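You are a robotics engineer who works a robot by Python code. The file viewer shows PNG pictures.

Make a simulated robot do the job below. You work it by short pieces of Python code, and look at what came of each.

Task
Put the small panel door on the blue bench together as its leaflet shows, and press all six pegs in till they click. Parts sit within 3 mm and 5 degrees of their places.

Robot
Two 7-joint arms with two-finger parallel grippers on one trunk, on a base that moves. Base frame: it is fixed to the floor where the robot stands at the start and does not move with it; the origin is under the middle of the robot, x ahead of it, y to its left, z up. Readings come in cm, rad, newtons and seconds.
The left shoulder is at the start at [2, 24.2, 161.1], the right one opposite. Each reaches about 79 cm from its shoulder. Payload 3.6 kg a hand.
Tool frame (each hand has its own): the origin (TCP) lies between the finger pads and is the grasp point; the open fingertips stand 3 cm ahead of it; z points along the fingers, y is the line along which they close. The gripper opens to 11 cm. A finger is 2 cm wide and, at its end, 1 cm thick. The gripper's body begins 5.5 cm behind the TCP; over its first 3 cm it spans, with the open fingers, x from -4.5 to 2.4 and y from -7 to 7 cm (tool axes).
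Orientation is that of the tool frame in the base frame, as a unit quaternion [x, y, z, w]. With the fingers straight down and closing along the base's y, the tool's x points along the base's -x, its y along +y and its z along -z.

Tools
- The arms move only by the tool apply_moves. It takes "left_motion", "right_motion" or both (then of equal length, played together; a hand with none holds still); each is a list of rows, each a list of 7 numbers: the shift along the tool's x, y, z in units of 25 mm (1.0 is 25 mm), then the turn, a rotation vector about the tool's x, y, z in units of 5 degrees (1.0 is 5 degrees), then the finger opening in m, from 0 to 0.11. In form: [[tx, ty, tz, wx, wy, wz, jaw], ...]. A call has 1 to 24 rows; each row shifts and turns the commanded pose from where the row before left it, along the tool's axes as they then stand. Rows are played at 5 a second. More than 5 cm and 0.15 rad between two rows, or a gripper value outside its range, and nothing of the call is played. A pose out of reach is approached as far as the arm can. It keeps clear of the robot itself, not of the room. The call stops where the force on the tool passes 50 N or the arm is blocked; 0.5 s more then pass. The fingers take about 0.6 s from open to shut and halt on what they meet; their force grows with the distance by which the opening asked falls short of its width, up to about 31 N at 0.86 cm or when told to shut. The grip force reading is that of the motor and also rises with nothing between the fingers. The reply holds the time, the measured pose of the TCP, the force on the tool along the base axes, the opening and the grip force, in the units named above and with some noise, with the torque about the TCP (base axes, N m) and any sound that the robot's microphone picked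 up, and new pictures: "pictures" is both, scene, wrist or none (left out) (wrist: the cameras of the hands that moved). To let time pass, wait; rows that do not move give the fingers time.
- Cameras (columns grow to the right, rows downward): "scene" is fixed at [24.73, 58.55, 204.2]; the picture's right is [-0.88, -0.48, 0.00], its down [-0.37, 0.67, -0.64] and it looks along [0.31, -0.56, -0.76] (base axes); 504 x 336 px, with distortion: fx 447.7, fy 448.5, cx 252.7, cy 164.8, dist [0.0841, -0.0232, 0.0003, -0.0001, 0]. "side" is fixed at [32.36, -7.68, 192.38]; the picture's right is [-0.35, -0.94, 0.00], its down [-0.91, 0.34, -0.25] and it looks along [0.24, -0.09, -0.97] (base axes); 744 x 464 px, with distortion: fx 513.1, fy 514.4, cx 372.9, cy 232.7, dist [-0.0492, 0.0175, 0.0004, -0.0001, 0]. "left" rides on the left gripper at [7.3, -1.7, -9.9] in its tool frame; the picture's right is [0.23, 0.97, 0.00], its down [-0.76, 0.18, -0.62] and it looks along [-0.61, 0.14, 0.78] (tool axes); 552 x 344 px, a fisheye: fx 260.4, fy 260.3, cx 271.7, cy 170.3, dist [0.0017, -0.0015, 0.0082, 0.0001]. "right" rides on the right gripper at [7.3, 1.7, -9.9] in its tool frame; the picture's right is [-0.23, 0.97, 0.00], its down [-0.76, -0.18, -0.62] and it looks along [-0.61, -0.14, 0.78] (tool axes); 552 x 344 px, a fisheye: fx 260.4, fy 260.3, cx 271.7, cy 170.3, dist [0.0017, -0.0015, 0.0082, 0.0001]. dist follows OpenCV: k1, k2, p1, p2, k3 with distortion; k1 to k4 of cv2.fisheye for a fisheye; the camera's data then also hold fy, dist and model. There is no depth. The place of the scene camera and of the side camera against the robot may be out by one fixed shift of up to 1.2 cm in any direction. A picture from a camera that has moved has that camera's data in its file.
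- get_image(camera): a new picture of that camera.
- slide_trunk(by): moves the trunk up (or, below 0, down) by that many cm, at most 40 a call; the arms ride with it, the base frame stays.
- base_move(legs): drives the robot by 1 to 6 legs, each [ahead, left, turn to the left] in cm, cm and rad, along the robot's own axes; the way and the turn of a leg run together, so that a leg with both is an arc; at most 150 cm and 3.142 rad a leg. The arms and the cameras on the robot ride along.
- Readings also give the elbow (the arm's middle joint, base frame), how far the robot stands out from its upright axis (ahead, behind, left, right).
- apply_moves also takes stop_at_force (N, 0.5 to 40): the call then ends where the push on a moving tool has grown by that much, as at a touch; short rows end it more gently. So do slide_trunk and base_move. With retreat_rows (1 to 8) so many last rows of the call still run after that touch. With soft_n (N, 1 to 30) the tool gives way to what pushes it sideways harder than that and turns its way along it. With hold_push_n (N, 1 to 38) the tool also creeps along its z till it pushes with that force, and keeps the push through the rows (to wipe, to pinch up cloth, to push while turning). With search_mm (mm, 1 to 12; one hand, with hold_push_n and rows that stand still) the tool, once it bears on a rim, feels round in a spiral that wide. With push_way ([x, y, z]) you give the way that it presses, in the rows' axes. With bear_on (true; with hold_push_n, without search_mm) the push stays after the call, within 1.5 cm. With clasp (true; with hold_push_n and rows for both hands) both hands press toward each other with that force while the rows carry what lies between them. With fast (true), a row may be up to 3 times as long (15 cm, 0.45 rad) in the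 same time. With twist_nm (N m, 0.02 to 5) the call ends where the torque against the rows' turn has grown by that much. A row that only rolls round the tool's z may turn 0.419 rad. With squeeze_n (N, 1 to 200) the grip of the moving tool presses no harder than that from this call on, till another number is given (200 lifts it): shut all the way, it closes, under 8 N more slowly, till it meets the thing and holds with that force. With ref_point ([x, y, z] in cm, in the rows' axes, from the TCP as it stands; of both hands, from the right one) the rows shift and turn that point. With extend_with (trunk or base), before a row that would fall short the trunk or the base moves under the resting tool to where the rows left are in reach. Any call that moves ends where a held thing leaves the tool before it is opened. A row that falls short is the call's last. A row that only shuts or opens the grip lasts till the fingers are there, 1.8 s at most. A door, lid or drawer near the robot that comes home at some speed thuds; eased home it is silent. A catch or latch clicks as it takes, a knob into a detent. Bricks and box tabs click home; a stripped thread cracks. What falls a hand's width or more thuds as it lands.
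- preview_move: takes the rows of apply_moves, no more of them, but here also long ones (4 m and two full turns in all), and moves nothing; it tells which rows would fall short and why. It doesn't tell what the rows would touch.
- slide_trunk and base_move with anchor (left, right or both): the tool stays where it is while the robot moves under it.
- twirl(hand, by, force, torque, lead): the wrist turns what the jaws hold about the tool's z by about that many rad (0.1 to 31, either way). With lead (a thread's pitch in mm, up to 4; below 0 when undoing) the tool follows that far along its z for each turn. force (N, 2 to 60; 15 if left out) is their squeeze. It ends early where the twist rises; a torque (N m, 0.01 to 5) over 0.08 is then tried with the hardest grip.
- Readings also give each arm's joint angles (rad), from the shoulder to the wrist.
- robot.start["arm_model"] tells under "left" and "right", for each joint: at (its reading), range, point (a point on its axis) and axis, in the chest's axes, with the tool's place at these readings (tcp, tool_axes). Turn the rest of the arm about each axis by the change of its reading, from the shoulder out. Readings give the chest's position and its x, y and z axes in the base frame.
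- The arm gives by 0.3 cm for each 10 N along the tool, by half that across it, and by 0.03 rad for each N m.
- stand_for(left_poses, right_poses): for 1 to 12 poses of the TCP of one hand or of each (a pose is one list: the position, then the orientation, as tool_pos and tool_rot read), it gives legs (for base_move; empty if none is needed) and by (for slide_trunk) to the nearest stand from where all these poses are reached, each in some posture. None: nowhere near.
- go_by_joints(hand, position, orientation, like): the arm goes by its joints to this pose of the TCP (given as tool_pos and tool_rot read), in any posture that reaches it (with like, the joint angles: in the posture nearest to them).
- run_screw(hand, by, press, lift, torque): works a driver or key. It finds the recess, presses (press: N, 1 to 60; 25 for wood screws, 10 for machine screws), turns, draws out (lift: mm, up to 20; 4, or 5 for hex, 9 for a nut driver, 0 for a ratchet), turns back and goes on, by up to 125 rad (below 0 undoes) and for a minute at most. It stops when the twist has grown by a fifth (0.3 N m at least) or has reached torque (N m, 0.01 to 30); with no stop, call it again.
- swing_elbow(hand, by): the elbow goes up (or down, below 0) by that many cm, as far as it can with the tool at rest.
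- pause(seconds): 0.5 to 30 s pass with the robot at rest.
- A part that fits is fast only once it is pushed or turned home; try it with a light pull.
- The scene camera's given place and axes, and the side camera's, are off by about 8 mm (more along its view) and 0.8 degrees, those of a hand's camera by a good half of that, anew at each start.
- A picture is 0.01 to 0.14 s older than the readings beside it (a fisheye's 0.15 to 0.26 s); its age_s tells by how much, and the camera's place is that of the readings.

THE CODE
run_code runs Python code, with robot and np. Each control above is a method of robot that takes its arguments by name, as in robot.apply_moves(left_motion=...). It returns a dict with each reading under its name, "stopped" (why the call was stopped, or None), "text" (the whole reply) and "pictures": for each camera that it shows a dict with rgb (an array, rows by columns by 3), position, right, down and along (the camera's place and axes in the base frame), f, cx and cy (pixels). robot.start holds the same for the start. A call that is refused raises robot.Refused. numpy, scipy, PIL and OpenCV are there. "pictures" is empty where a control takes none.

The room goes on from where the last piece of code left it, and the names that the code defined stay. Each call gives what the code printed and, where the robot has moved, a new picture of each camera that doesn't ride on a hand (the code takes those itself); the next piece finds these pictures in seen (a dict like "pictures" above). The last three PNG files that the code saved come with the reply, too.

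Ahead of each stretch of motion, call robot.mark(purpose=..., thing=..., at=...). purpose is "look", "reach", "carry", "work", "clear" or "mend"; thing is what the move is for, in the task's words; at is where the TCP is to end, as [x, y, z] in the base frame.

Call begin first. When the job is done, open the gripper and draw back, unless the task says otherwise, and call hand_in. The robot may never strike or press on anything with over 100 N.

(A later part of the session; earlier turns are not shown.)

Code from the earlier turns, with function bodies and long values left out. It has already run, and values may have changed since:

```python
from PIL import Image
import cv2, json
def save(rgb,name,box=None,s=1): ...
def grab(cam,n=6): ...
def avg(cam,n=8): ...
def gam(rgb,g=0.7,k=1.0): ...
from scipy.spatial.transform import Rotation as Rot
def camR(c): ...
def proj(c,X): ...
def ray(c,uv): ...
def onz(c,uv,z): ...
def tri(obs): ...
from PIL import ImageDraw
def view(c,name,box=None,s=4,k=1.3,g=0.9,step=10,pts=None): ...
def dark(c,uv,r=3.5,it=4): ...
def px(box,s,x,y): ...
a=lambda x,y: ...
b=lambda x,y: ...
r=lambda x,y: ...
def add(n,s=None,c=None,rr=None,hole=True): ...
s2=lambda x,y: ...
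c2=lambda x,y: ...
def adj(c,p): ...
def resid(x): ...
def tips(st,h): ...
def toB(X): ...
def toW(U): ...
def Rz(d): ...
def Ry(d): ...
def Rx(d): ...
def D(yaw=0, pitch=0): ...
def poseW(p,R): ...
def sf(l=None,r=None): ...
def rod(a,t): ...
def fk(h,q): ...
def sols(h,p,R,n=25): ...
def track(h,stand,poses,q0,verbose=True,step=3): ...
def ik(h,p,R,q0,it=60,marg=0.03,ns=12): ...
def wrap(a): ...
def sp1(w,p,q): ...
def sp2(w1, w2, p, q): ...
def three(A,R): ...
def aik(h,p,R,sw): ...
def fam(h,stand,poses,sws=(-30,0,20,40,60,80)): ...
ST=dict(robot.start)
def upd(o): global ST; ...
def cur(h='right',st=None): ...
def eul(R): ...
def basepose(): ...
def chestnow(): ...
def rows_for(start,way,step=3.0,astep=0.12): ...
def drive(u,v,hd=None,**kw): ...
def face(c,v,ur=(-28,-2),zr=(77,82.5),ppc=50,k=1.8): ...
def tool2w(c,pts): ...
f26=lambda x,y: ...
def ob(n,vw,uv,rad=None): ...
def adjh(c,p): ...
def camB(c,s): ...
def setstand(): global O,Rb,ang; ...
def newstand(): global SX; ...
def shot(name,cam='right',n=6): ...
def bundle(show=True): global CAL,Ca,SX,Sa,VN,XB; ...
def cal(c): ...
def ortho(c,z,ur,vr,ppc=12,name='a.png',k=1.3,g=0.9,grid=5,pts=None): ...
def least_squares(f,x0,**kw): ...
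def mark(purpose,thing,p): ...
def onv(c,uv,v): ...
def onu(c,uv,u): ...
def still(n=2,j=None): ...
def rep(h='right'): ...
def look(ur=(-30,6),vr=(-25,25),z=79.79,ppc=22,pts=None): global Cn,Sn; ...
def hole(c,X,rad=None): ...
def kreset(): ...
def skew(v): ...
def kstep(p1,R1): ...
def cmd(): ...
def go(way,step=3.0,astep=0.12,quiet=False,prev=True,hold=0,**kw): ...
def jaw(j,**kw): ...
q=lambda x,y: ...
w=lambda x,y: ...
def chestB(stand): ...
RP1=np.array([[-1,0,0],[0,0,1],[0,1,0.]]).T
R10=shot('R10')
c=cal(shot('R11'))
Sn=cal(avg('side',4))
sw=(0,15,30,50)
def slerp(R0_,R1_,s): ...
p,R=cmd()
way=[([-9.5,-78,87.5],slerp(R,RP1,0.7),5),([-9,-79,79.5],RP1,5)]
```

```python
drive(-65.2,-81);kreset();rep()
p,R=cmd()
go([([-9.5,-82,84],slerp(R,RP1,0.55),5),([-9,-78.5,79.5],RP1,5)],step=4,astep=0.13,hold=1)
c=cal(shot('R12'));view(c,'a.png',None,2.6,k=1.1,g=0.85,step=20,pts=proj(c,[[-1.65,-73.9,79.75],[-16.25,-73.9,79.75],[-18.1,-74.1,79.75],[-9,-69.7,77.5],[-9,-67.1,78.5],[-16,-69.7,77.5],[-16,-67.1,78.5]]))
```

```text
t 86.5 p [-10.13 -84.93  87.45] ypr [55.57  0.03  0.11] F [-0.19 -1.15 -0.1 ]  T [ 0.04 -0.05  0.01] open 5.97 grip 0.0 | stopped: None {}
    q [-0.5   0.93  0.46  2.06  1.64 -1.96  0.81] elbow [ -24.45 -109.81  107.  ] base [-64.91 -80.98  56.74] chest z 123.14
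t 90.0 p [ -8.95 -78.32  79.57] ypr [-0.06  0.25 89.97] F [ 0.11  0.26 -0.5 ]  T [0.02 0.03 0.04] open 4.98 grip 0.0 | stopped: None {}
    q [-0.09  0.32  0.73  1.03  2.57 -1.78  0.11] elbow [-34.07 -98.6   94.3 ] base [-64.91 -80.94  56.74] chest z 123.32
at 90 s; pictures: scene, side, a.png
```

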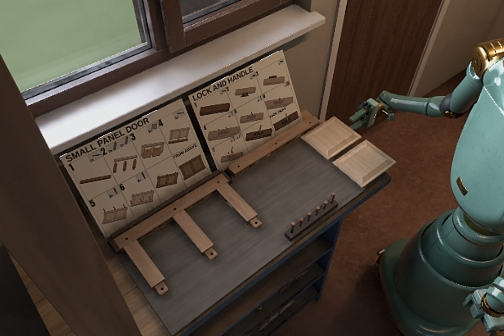

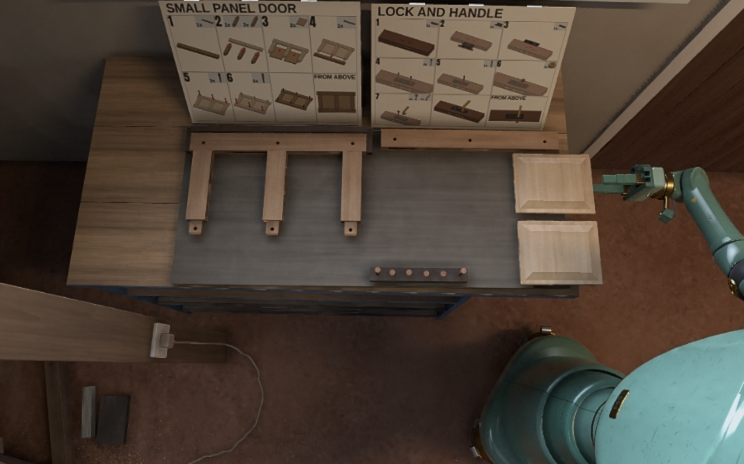

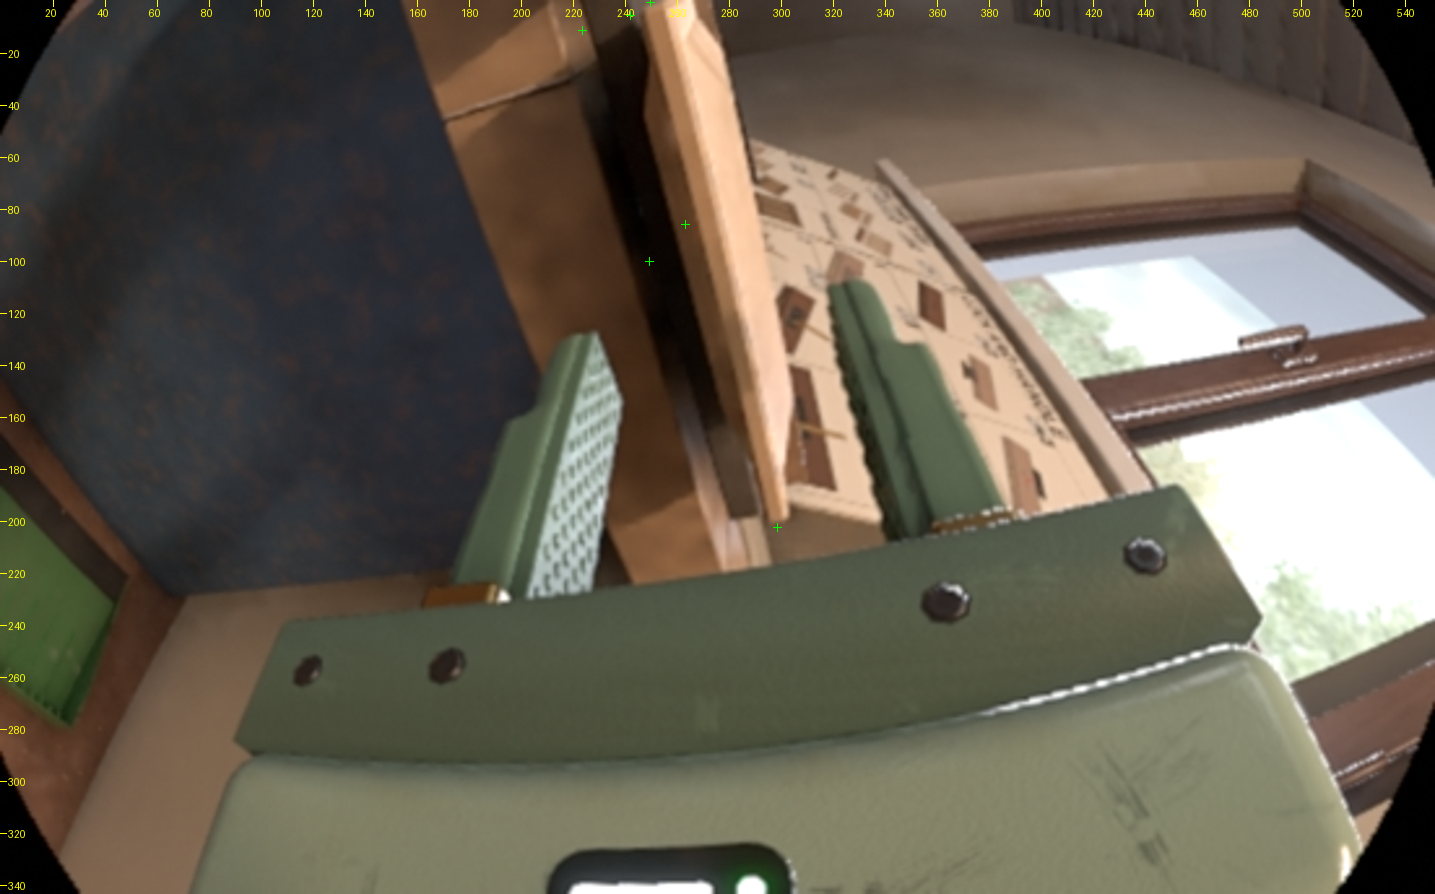

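```python
def plane(c,axis,val,ar,zr=(74,84),ppc=50,k=1.4,name=None):
    a_=np.arange(ar[0],ar[1],1/ppc);zs=np.arange(zr[1],zr[0],-1/ppc);A_,Zz=np.meshgrid(a_,zs);K=np.full(A_.size,val)
    m=proj(c,np.c_[A_.ravel(),K,Zz.ravel()] if axis=='v' else np.c_[K,A_.ravel(),Zz.ravel()]).reshape(*A_.shape,2).astype(np.float32)
    im=Image.fromarray(np.clip(cv2.remap(gam(c['rgb'],0.8,k).astype(np.float32),m[...,0],m[...,1],cv2.INTER_CUBIC),0,255).astype(np.uint8));d=ImageDraw.Draw(im)
    for z in np.arange(np.ceil(zr[0]),zr[1]):
        d.text((2,(zr[1]-z)*ppc-5),'%g'%z,fill=(255,255,0))
        for x in np.arange(np.ceil(ar[0]),ar[1]):
            X_,Y_=(x-ar[0])*ppc,(zr[1]-z)*ppc;d.ellipse([X_-1,Y_-1,X_+1,Y_+1],fill=(0,255,255))
    for x in np.arange(np.ceil(ar[0]),ar[1]): d.text(((x-ar[0])*ppc-6,2),'%g'%x,fill=(255,255,0))
    if name: im.save(name)
    return np.array(im)
c=cal(shot('R12'));print(c['position'],cur()[0],cmd()[0])
save(np.vstack([plane(c,'v',-73.9,(-19,1),(76,83)),plane(c,'v',-71.2,(-19,1),(76,83)),plane(c,'v',-69.7,(-19,1),(73,80))]),'a.png')
Sn=cal(avg('side',4));ortho(Sn,79.65,(-20,2),(-90,-52),30,'b.png')
```

```text
[-16.22 -88.13  80.92] [ -8.95 -78.32  79.57] [ -8.96 -78.39  79.54]
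at 90 s; pictures: a.png, b.png
```

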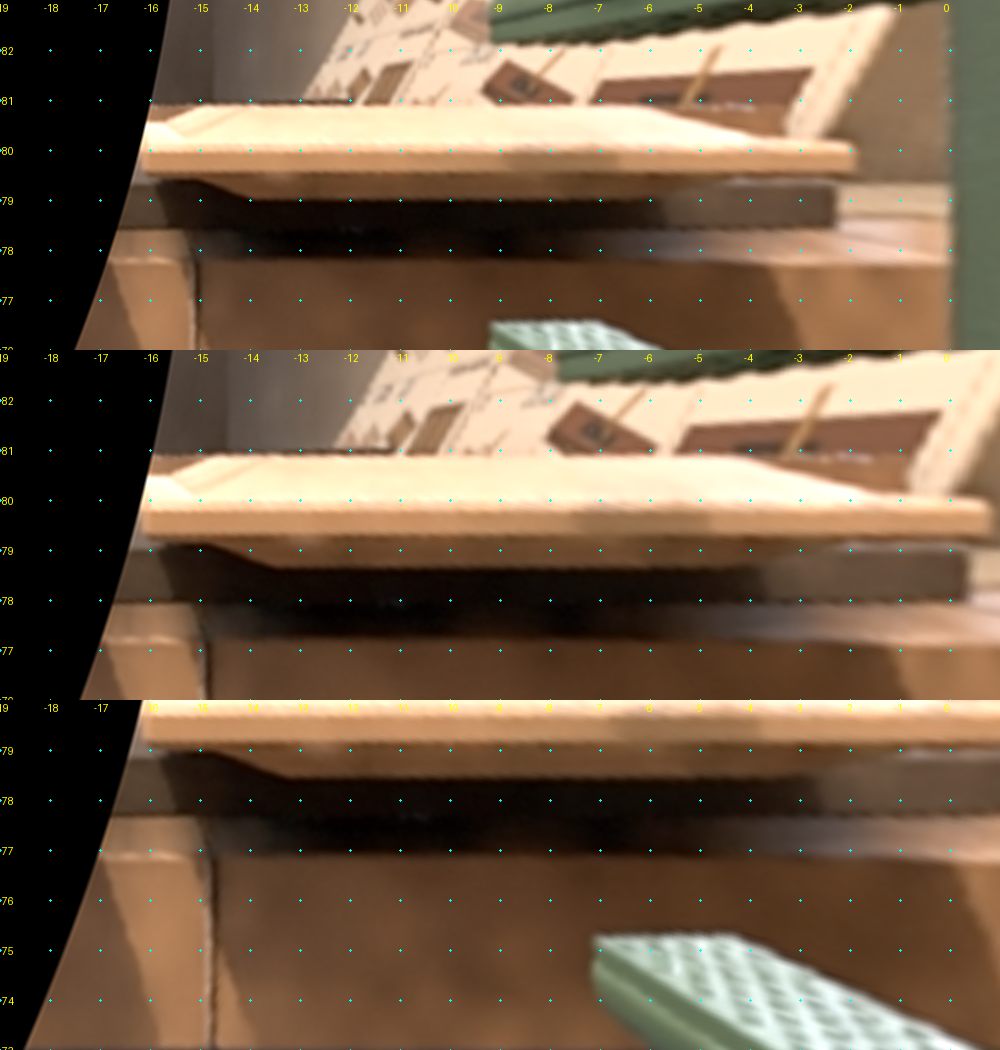

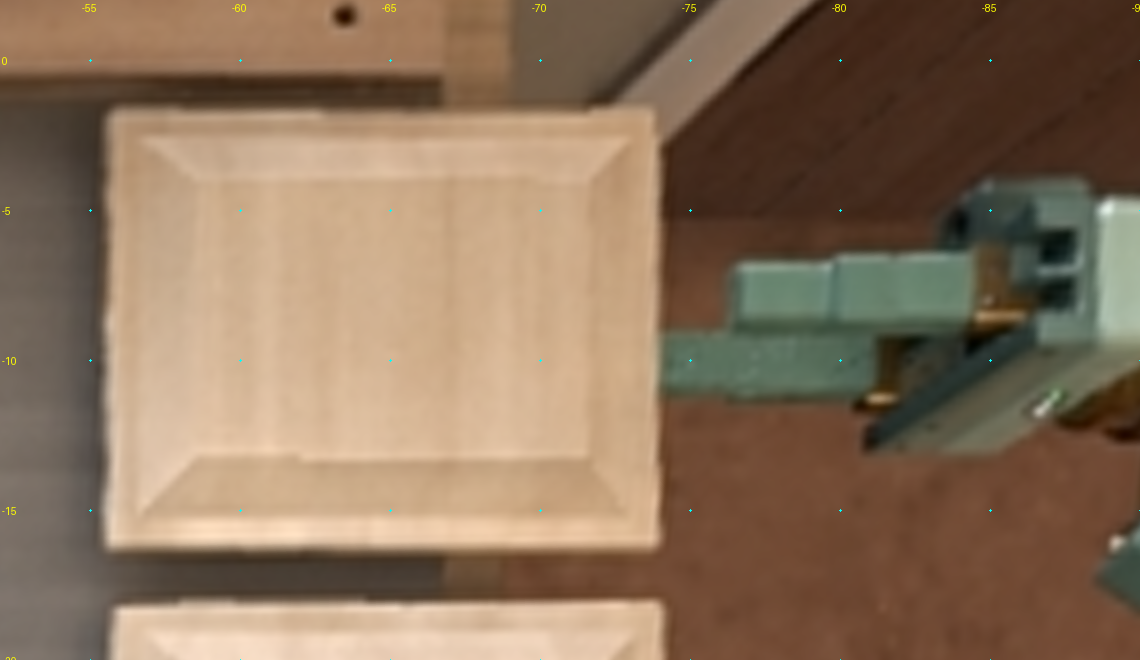

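```python
mark('reach','far panel',[-8.95,-72.1,79.85])
go([([-8.95,-77.4,79.87],RP1,2.8),([-8.95,-72.1,79.87],RP1,2.8)],step=0.55,stop_at_force=4)
Sn=cal(avg('side',4));ortho(Sn,79.65,(-20,2),(-90,-52),30,'b.png')
c=cal(shot('R13'));view(c,'a.png',(150,0,420,260),4,k=1.6,g=0.8,step=20)
```

```text
t 93.0 p [ -9.01 -71.98  79.71] ypr [-0.14  0.2  89.79] F [ 0.59 -0.95  0.  ]  T [0.01 0.02 0.02] open 2.76 grip 0.0 | stopped: None {}
    q [-0.01  0.26  0.68  1.1   2.44 -1.65  0.1 ] elbow [-34.04 -95.34  93.34] base [-64.91 -80.94  56.74] chest z 123.32
at 93 s; pictures: scene, side, b.png, a.png
```

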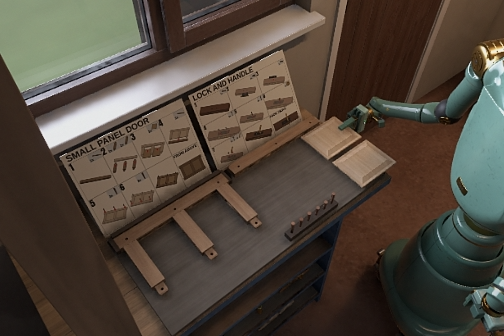

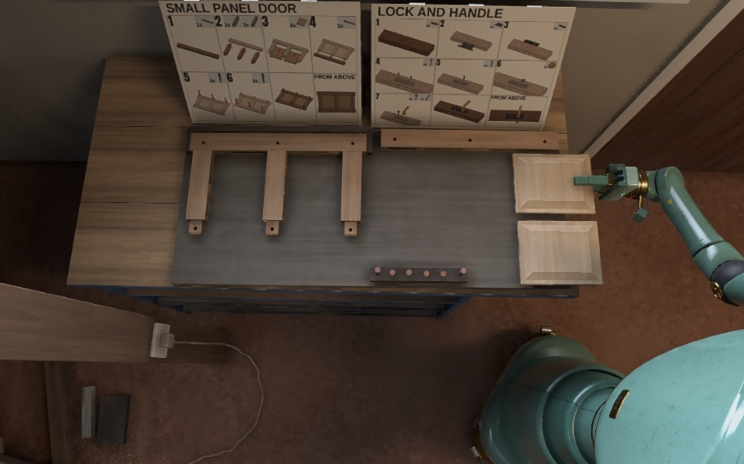

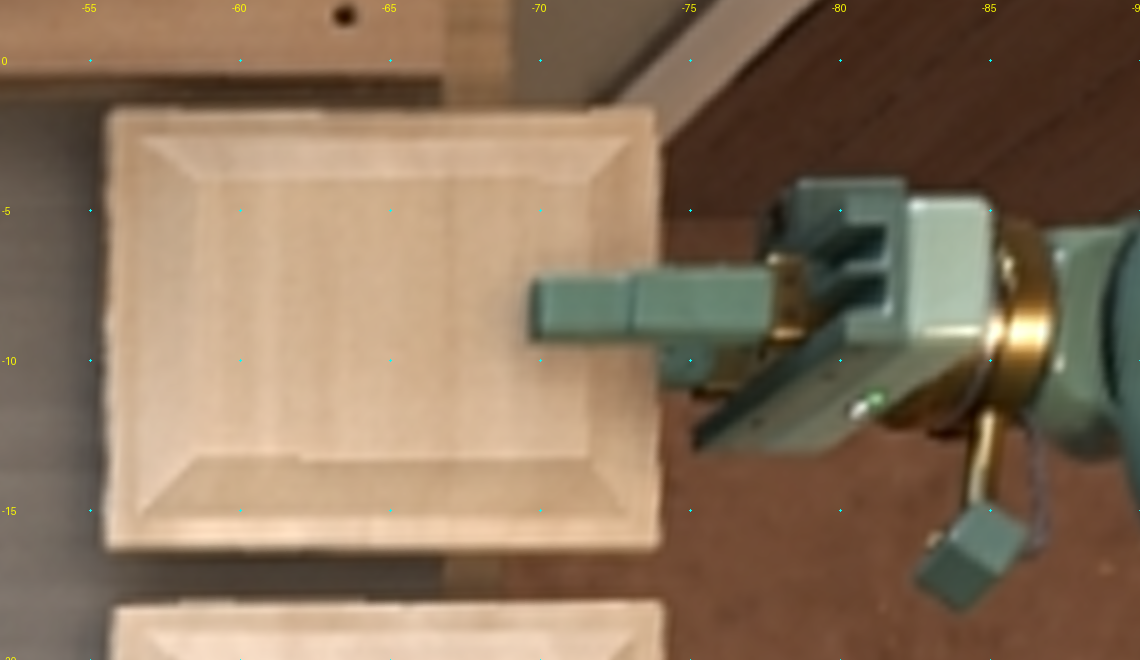

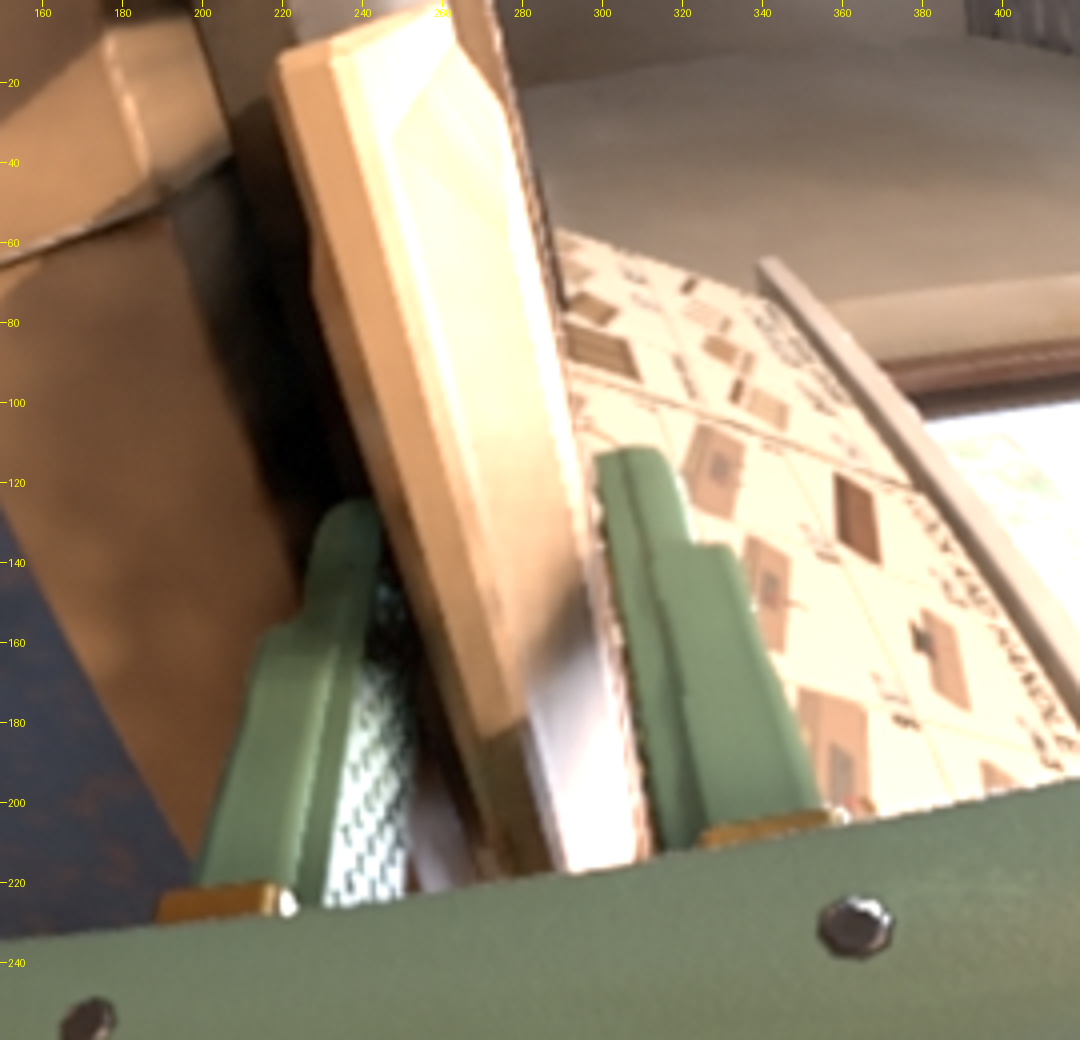

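```python
jaw(0);zP=cur()[0][2];print(cmd()[0])
assert 1.7<ST['right_opening']<2.5
RD=Rz(-90)@RP1
mark('carry','first panel',[-38.3,8.95,zP])
way=[([-9,-72.3,82],RP1,0,1.2),([-9.8,-72,87],Rz(-12)@RP1,0),([-13,-69,91],Rz(-40)@RP1,0),([-19.5,-61,91],RD,0)]
go(way,step=3,astep=0.1)
c=cal(shot('R14'));view(c,'a.png',None,2.6,k=1.2,g=0.8,step=20)
```

```text
t 93.5 p [ -9.08 -72.05  79.9 ] ypr [-0.06  0.25 89.97] F [-0.01 -1.08  0.4 ] mean [-0.18  0.1  -0.01] T [-0.07  0.05  0.  ] open 2.15 grip 30.8 | stopped: None {}
    q [-0.01  0.26  0.68  1.1   2.44 -1.65  0.1 ] elbow [-34.04 -95.34  93.34] base [-64.91 -80.94  56.74] chest z 123.32
[ -8.97 -72.05  79.79]
Traceback (most recent call last):
  File "code44", line 7, in <module>
    go(way,step=3,astep=0.1)
    ~~^^^^^^^^^^^^^^^^^^^^^^
  File "code31", line 21, in go
    if 'every row is in reach' not in t: raise RuntimeError(t)
                                         ^^^^^^^^^^^^^^^^^^^^^
RuntimeError: right hand would fall short: row 12, 13, 14, 15, 16, 17, 18, 19 (row 12: the arm would meet the robot's body; short by 1.0 cm and 0.087 rad; another posture of the arm reaches the last pose; with extend_with the robot looks for a place from which the rows are in reach)
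at 94 s; pictures: scene, side
```

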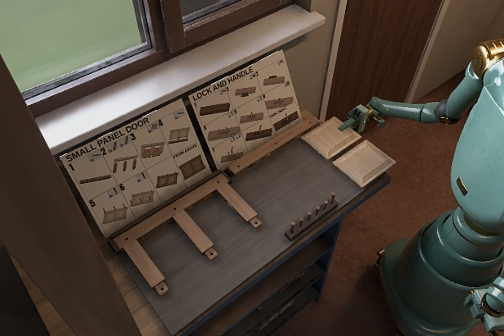

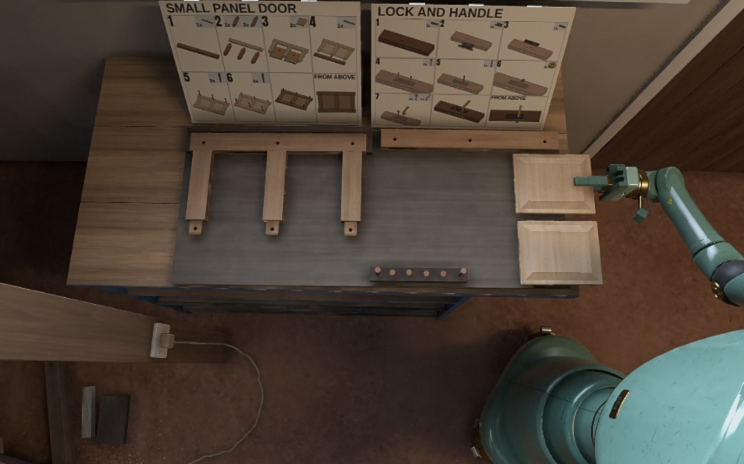

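```python
def pv(way,step=4.5,astep=0.14):
    rows=rows_for(cmd(),way,step,astep);t=robot.preview_move(right_motion=rows[:24])['text'];print(len(rows),t[:230]);return 'every row' in t
bp=basepose();stn=(bp[0],bp[1],bp[2],123.3)
_=track('right',stn,[(w_[0],w_[1]) for w_ in way[:3]]+[([-15,-66.5,91],Rz(-55)@RP1),([-17,-64,91],Rz(-72)@RP1),([-19.5,-61,91],RD),([-19.5,-61,80],RD)],ST['right_joint angles'])
for mid,end in [(([-9,-70,91],-45),[-12,-62]),(([-9,-72,91],-45),[-9,-70]),(([-9,-62,91],-40),[-15,-58]),(([-9,-58,91],-30),[-19,-56]),(([-6,-66,91],-45),[-7,-62])]:
    pv([([-9,-72.3,86],RP1,0),(mid[0],Rz(mid[1])@RP1,0),(end+[91],RD,0),(end+[79.8],RD,0)])
```

```text
[ -9.  -72.3  82. ] True True q [-0.04  0.22  0.72  1.23  2.4  -1.66  0.2 ] elbow [-35.38 -95.75  93.08] d 52
[ -9.8 -72.   87. ] True True q [-0.16  0.06  0.76  1.63  2.22 -1.33  0.27] elbow [-41.52 -96.51  92.66] d 45
[-13 -69  91] True True q [-0.38 -0.1   0.44  2.04  1.84 -0.37  0.04] elbow [-49.8  -98.46  94.4 ] d 36
[-15.  -66.5  91. ] True True q [-0.33 -0.35  0.35  2.06  1.92 -0.11 -0.45] elbow [-55.1  -92.21  95.1 ] d 36
[-17 -64  91] True True q [-0.29 -0.28  0.03  1.97  1.14  0.63 -0.13] elbow [-53.39 -92.03  94.31] d 38
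[-19.5 -61.   91. ] True True q [-0.08 -0.17 -0.26  1.76  0.96  1.43 -0.46] elbow [-48.14 -88.25  92.52] d 43
[-19.5 -61.   80. ] True True q [ 0.11  0.07 -0.57  1.28  1.03  1.88 -0.28] elbow [-39.4  -87.37  91.89] d 52
17 right hand would fall short: row 11 (row 11: the arm would meet the robot's body; short by 0.6 cm and 0.052 rad; another posture of the arm reaches the last pose; with extend_with the robot looks for a place from which the rows ar
17 right hand would fall short: row 12 (row 12: the arm would meet the robot's body; short by 0.3 cm and 0.105 rad; another posture of the arm reaches the last pose; with extend_with the robot looks for a place from which the rows ar
17 right hand would fall short: row 11 (row 11: the arm would meet the robot's body; short by 0.4 cm and 0.052 rad; another posture of the arm reaches the last pose; with extend_with the robot looks for a place from which the rows ar
17 right hand would fall short: row 12 (row 12: the arm would meet the robot's body; short by 1.1 cm and 0.122 rad; another posture of the arm reaches the last pose; with extend_with the robot looks for a place from which the rows ar
17 right hand would fall short: row 13 (row 13: the arm would meet the robot's body; short by 0.3 cm and 0.07 rad; another posture of the arm reaches the last pose; with extend_with the robot looks for a place from which the rows are
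at 94 s; pictures: scene, side
```

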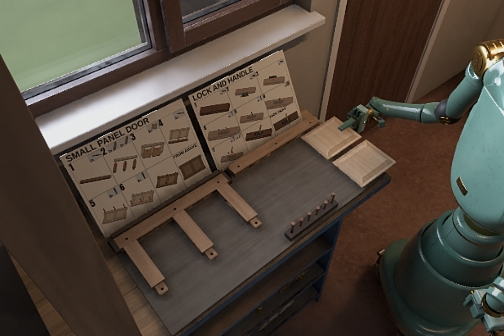

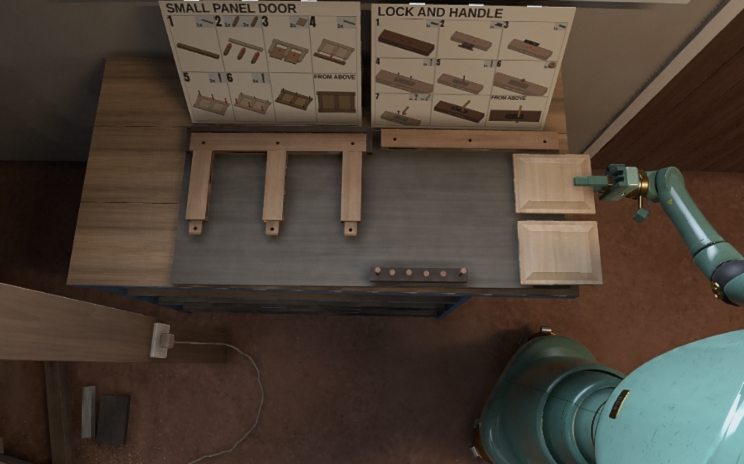

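```python
def Hz(yaw,up=0): return Rz(yaw)@Rx(up)@RP1
for up in (0,10,20):
  for mid,end in [([-11,-68,90],[-17,-61]),([-9,-68,89.5],[-13,-62])]:
    print(up,mid,end=' ')
    pv([([-9,-72.3,85],Hz(-5),0),([-9.5,-71,89],Hz(-25,up/2),0),(mid,Hz(-52,up),0),(end+[90.5],RD,0)],step=5,astep=0.085)
for z in (95,98):
    print(z,end=' ');pv([([-9,-72.3,85],Hz(-5),0),([-9.5,-71,92],Hz(-25),0),([-11,-67,z],Hz(-52),0),([-17,-61,z-2],RD,0)],step=5,astep=0.085)
```

```text
0 [-11, -68, 90] 21 right hand would fall short: row 14, 15, 16, 17, 18, 19, 20, 21 (row 14: joint 2, 3 at its end (1 is at the shoulder); short by 0.5 cm and 0.035 rad; another posture of the arm reaches the last pose; with extend_with the robot loo
0 [-9, -68, 89.5] 21 right hand would fall short: row 15, 16, 17, 18, 19, 20, 21 (row 15: joint 2, 3 at its end (1 is at the shoulder); short by 0.5 cm and 0.035 rad; another posture of the arm reaches the last pose; with extend_with the robot looks f
10 [-11, -68, 90] 22 right hand would fall short: row 15, 16, 17, 18, 19, 20, 21, 22 (row 15: joint 2, 3 at its end (1 is at the shoulder); short by 1.0 cm and 0.07 rad; another posture of the arm reaches the last pose; with extend_with the robot look
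10 [-9, -68, 89.5] 22 right hand would fall short: row 16, 17, 18, 19, 20, 21, 22 (row 16: joint 2, 3 at its end (1 is at the shoulder); short by 0.7 cm and 0.052 rad; another posture of the arm reaches the last pose; with extend_with the robot looks f
20 [-11, -68, 90] 22 right hand would fall short: row 15, 16, 17, 18, 19, 20, 21, 22 (row 15: joint 2, 3 at its end (1 is at the shoulder); short by 0.5 cm and 0.035 rad; another posture of the arm reaches the last pose; with extend_with the robot loo
20 [-9, -68, 89.5] 22 right hand would fall short: row 17, 18, 19, 20, 21, 22 (row 17: joint 2, 3 at its end (1 is at the shoulder); short by 0.9 cm and 0.087 rad; another posture of the arm reaches the last pose; with extend_with the robot looks for a
95 21 right hand would fall short: row 18 (row 18: the arm would meet the robot's body; short by 0.5 cm and 0.035 rad; another posture of the arm reaches the last pose; with extend_with the robot looks for a place from which the rows ar
98 21 right hand would fall short: row 20 (row 20: the arm would meet the robot's body; short by 1.1 cm and 0.087 rad; another posture of the arm reaches the last pose; with extend_with the robot looks for a place from which the rows ar
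at 94 s; pictures: scene, side
```

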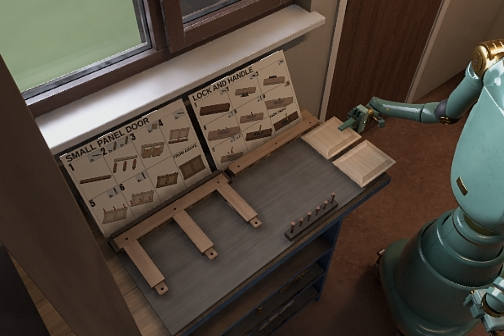

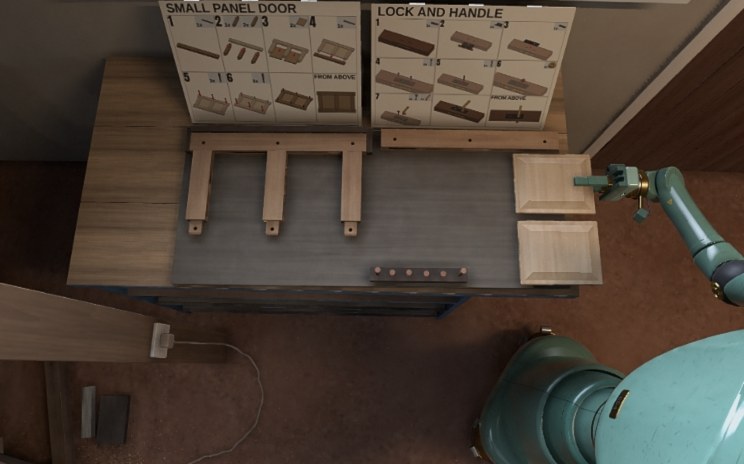

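```python
mark('carry','first panel',[-38.3,8.95,zP])
go([([-9,-72.3,82],RP1,0,1.2),([-9.3,-71.5,87],Hz(-10),0),([-10,-69,91],Hz(-28),0)],step=3,astep=0.1)
upd(robot.swing_elbow(hand='right',by=11));kreset();rep()
for end in ([-19.5,-61],[-15,-62],[-13,-65]):
    pv([(end+[91],RD,0),(end+[79.8],RD,0)],step=3,astep=0.09)
c=cal(shot('R14'));view(c,'a.png',None,2.6,k=1.2,g=0.8,step=20)
```

```text
t 95.9 p [ -9.9  -69.16  91.02] ypr [-27.83  -0.02  89.46] F [-0.24 -0.2  -3.6 ]  T [-0.25  0.16  0.02] open 2.16 grip 31.1 | stopped: None {}
    q [-0.21 -0.06  0.65  1.92  1.88 -0.85  0.3 ] elbow [-46.43 -95.51  92.46] base [-64.91 -80.94  56.74] chest z 123.32
t 97.2 p [ -9.87 -69.14  90.86] ypr [-27.83   0.07  90.03] F [-0.46  0.36 -4.5 ]  T [-0.26  0.14  0.  ] open 2.15 grip 31.2 | stopped: None {'right hand out of reach, approached as far as the arm can': 'row 1'}
    q [-0.45  0.39  0.28  1.91  2.67 -0.28 -0.48] elbow [ -38.06 -106.82   97.38] base [-64.91 -80.94  56.74] chest z 123.2
17 right hand would fall short: row 7 (row 7: the arm would meet the robot's body; short by 1.0 cm and 0.07 rad; another posture of the arm reaches the last pose; with extend_with the robot looks for a place from which the rows are i
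17 every row is in reach
17 every row is in reach
at 97 s; pictures: scene, side, a.png
```

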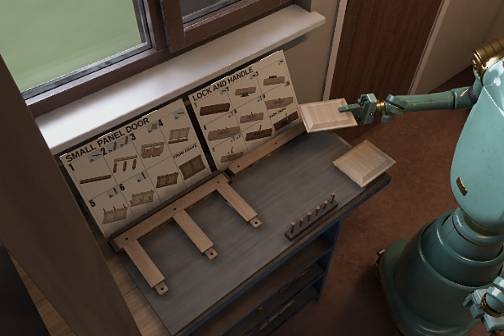

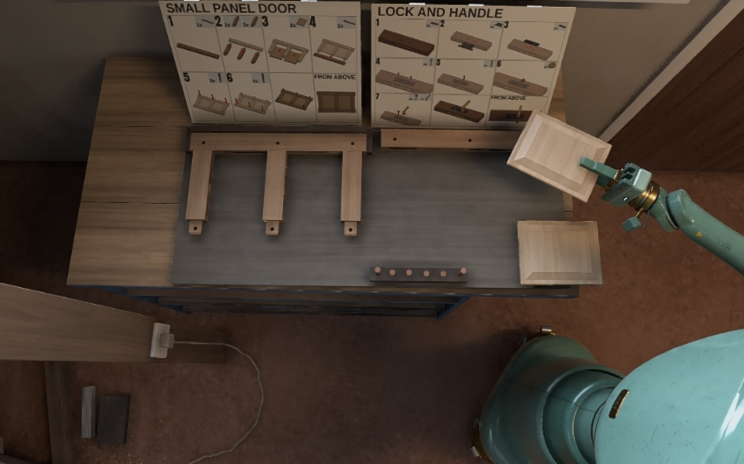

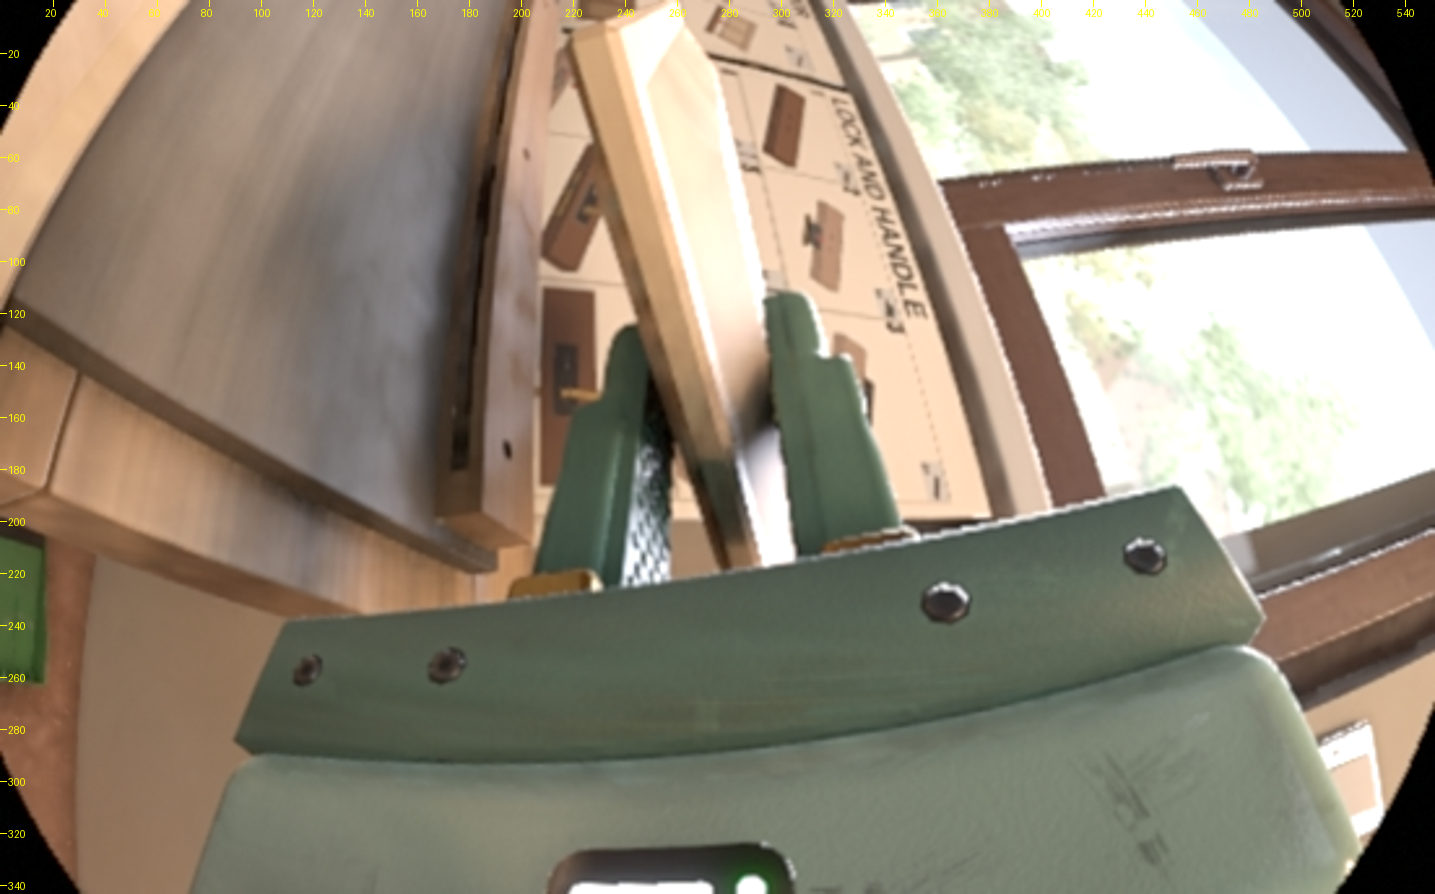

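```python
mark('carry','first panel',[-38.3,8.95,zP])
go([([-15,-62,91],RD,0)],step=3,astep=0.09)
assert ST['stopped'] is None and 2.0<ST['right_opening']<2.3
def drive2(pts):
    b=basepose();legs=[];p0=b[:2]
    for p1 in pts:
        d=Rz(-b[2])@np.r_[np.array(p1)-p0,0];legs.append([float(d[0]),float(d[1]),0.]);p0=np.array(p1)
    upd(robot.base_move(legs=legs));kreset();rep()
drive2([(-84,-56),(-88.5,-10.5)])
c=cal(shot('R15'));view(c,'a.png',None,2.6,k=1.2,g=0.8,step=20)
```

```text
t 100.0 p [-13.16 -64.96  91.17] ypr [-63.86  -0.17  89.95] F [ 0.43 -0.26 -3.8 ]  T [-0.13  0.25  0.02] open 2.15 grip 30.9 | stopped: None {'right hand out of reach, approached as far as the arm can': "row 8 (row 8: the arm would meet the robot's body; short by 0.3 cm and 0.035 rad)"}
    q [-0.28 -0.07  0.09  2.    1.49  0.49 -0.21] elbow [-48.44 -95.63  93.11] base [-64.91 -80.94  56.74] chest z 123.19
t 105.9 p [-37.32   5.2   91.19] ypr [-63.46  -0.23  90.01] F [-0.28 -0.11 -4.  ]  T [-0.15  0.22  0.01] open 2.16 grip 31.0 | stopped: None {}
    q [-0.28  0.02  0.02  2.    1.5   0.61 -0.23] elbow [-69.99 -27.28  93.17] base [-89.26 -10.94  57.14] chest z 123.19
at 106 s; pictures: scene, side, a.png
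```

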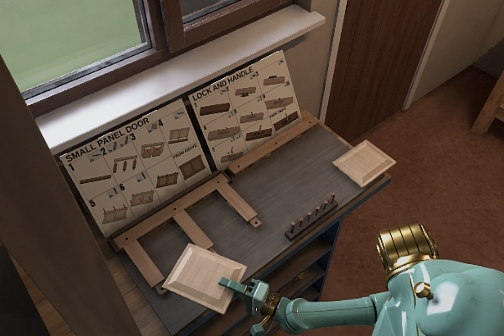

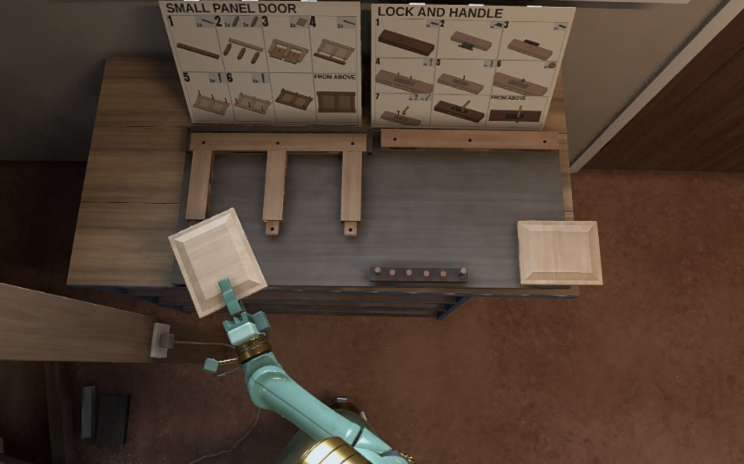

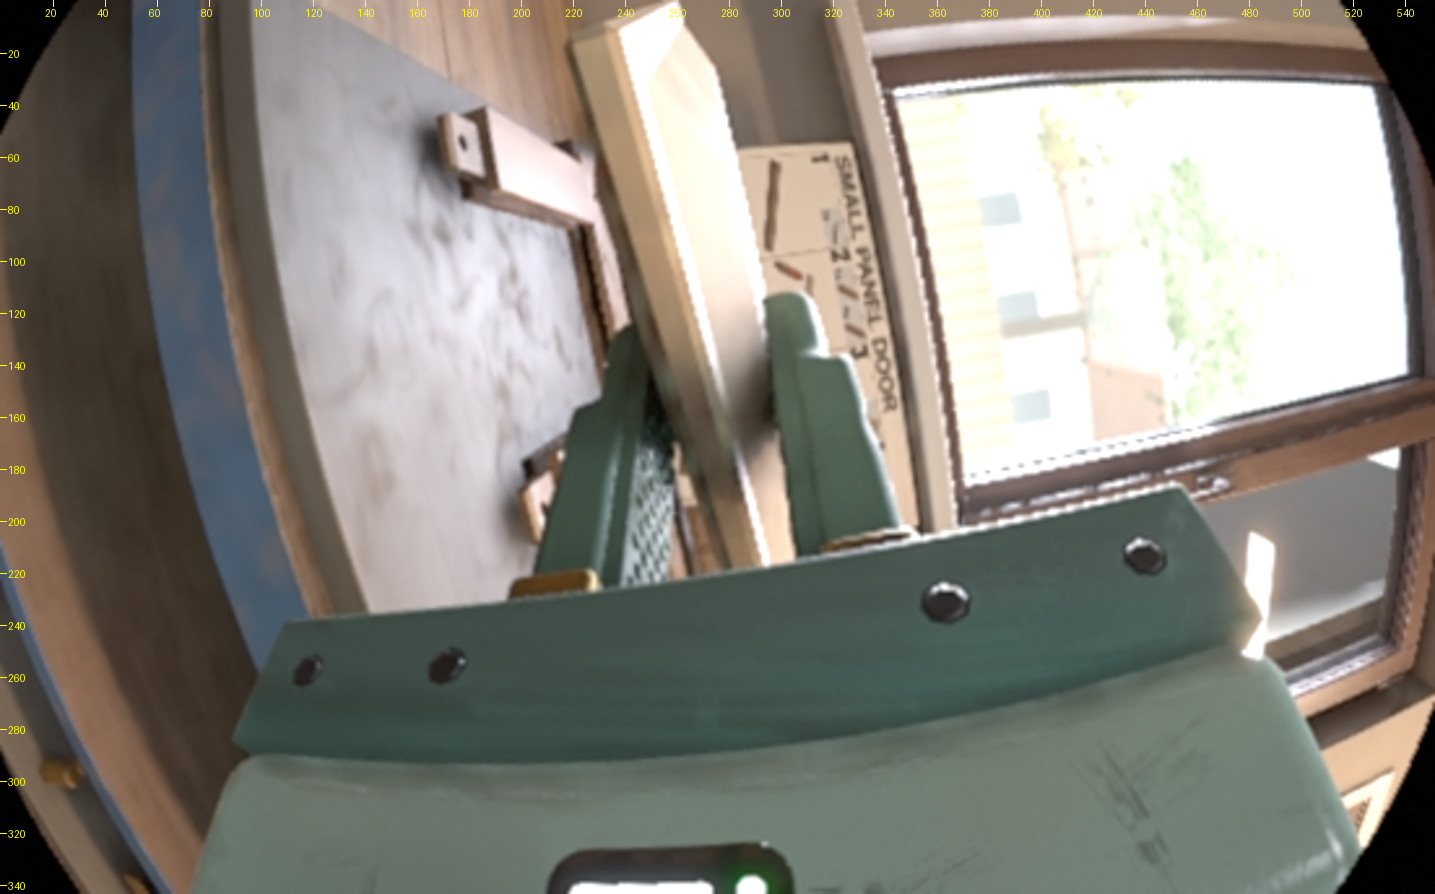

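```python
def short(): return [k for k in ST if 'out of reach' in k or 'cut short' in k]
def go(way,step=3.0,astep=0.12,quiet=False,prev=True,hold=0,**kw):
    rows=rows_for(cmd(),way,step,astep)
    rows+=[[0,0,0,0,0,0,rows[-1][6]]]*hold
    if len(rows)>24: raise RuntimeError('rows %d'%len(rows))
    if prev:
        t=robot.preview_move(right_motion=rows)['text']
        if 'every row is in reach' not in t: raise RuntimeError(t)
    upd(robot.apply_moves(right_motion=rows,**kw))
    ok=ST['stopped'] is None and not short()
    if ok and not ({'soft_n','hold_push_n'}&set(kw)): kstep(np.array(way[-1][0],float),way[-1][1])
    else: kreset()
    if not quiet: rep()
    return ok
mark('carry','first panel',[-37,8.98,79.85])
go([([-39.3,8.6,84],Hz(-88),0),([-39.6,8.98,80.5],RD,0,1.4)],step=2.5,astep=0.07,hold=1)
def prect(p,R,z0=-1.9,L=18.35,W=14.6): return np.array([p+R@np.array([x,0.25,z]) for x in(-W/2,W/2) for z in(z0,z0+L)])
look((-45,-10),(-5,25),z=80.3,ppc=30,pts=prect(*cmd()))
c=cal(shot('R16'));view(c,'b.png',None,2.6,k=1.2,g=0.8,step=20)
```

```text
t 109.0 p [-39.77   9.07  80.41] ypr [-90.11  -0.05  89.93] F [-0.45 -0.5  -4.1 ]  T [-0.01  0.27 -0.01] open 2.16 grip 31.2 | stopped: None {}
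    q [ 0.07 -0.08 -0.2   1.29  0.95  1.47 -0.1 ] elbow [-67.83 -16.28  91.79] base [-89.25 -10.97  57.14] chest z 123.15
at 109 s; pictures: scene, side, a.png, b.png
```

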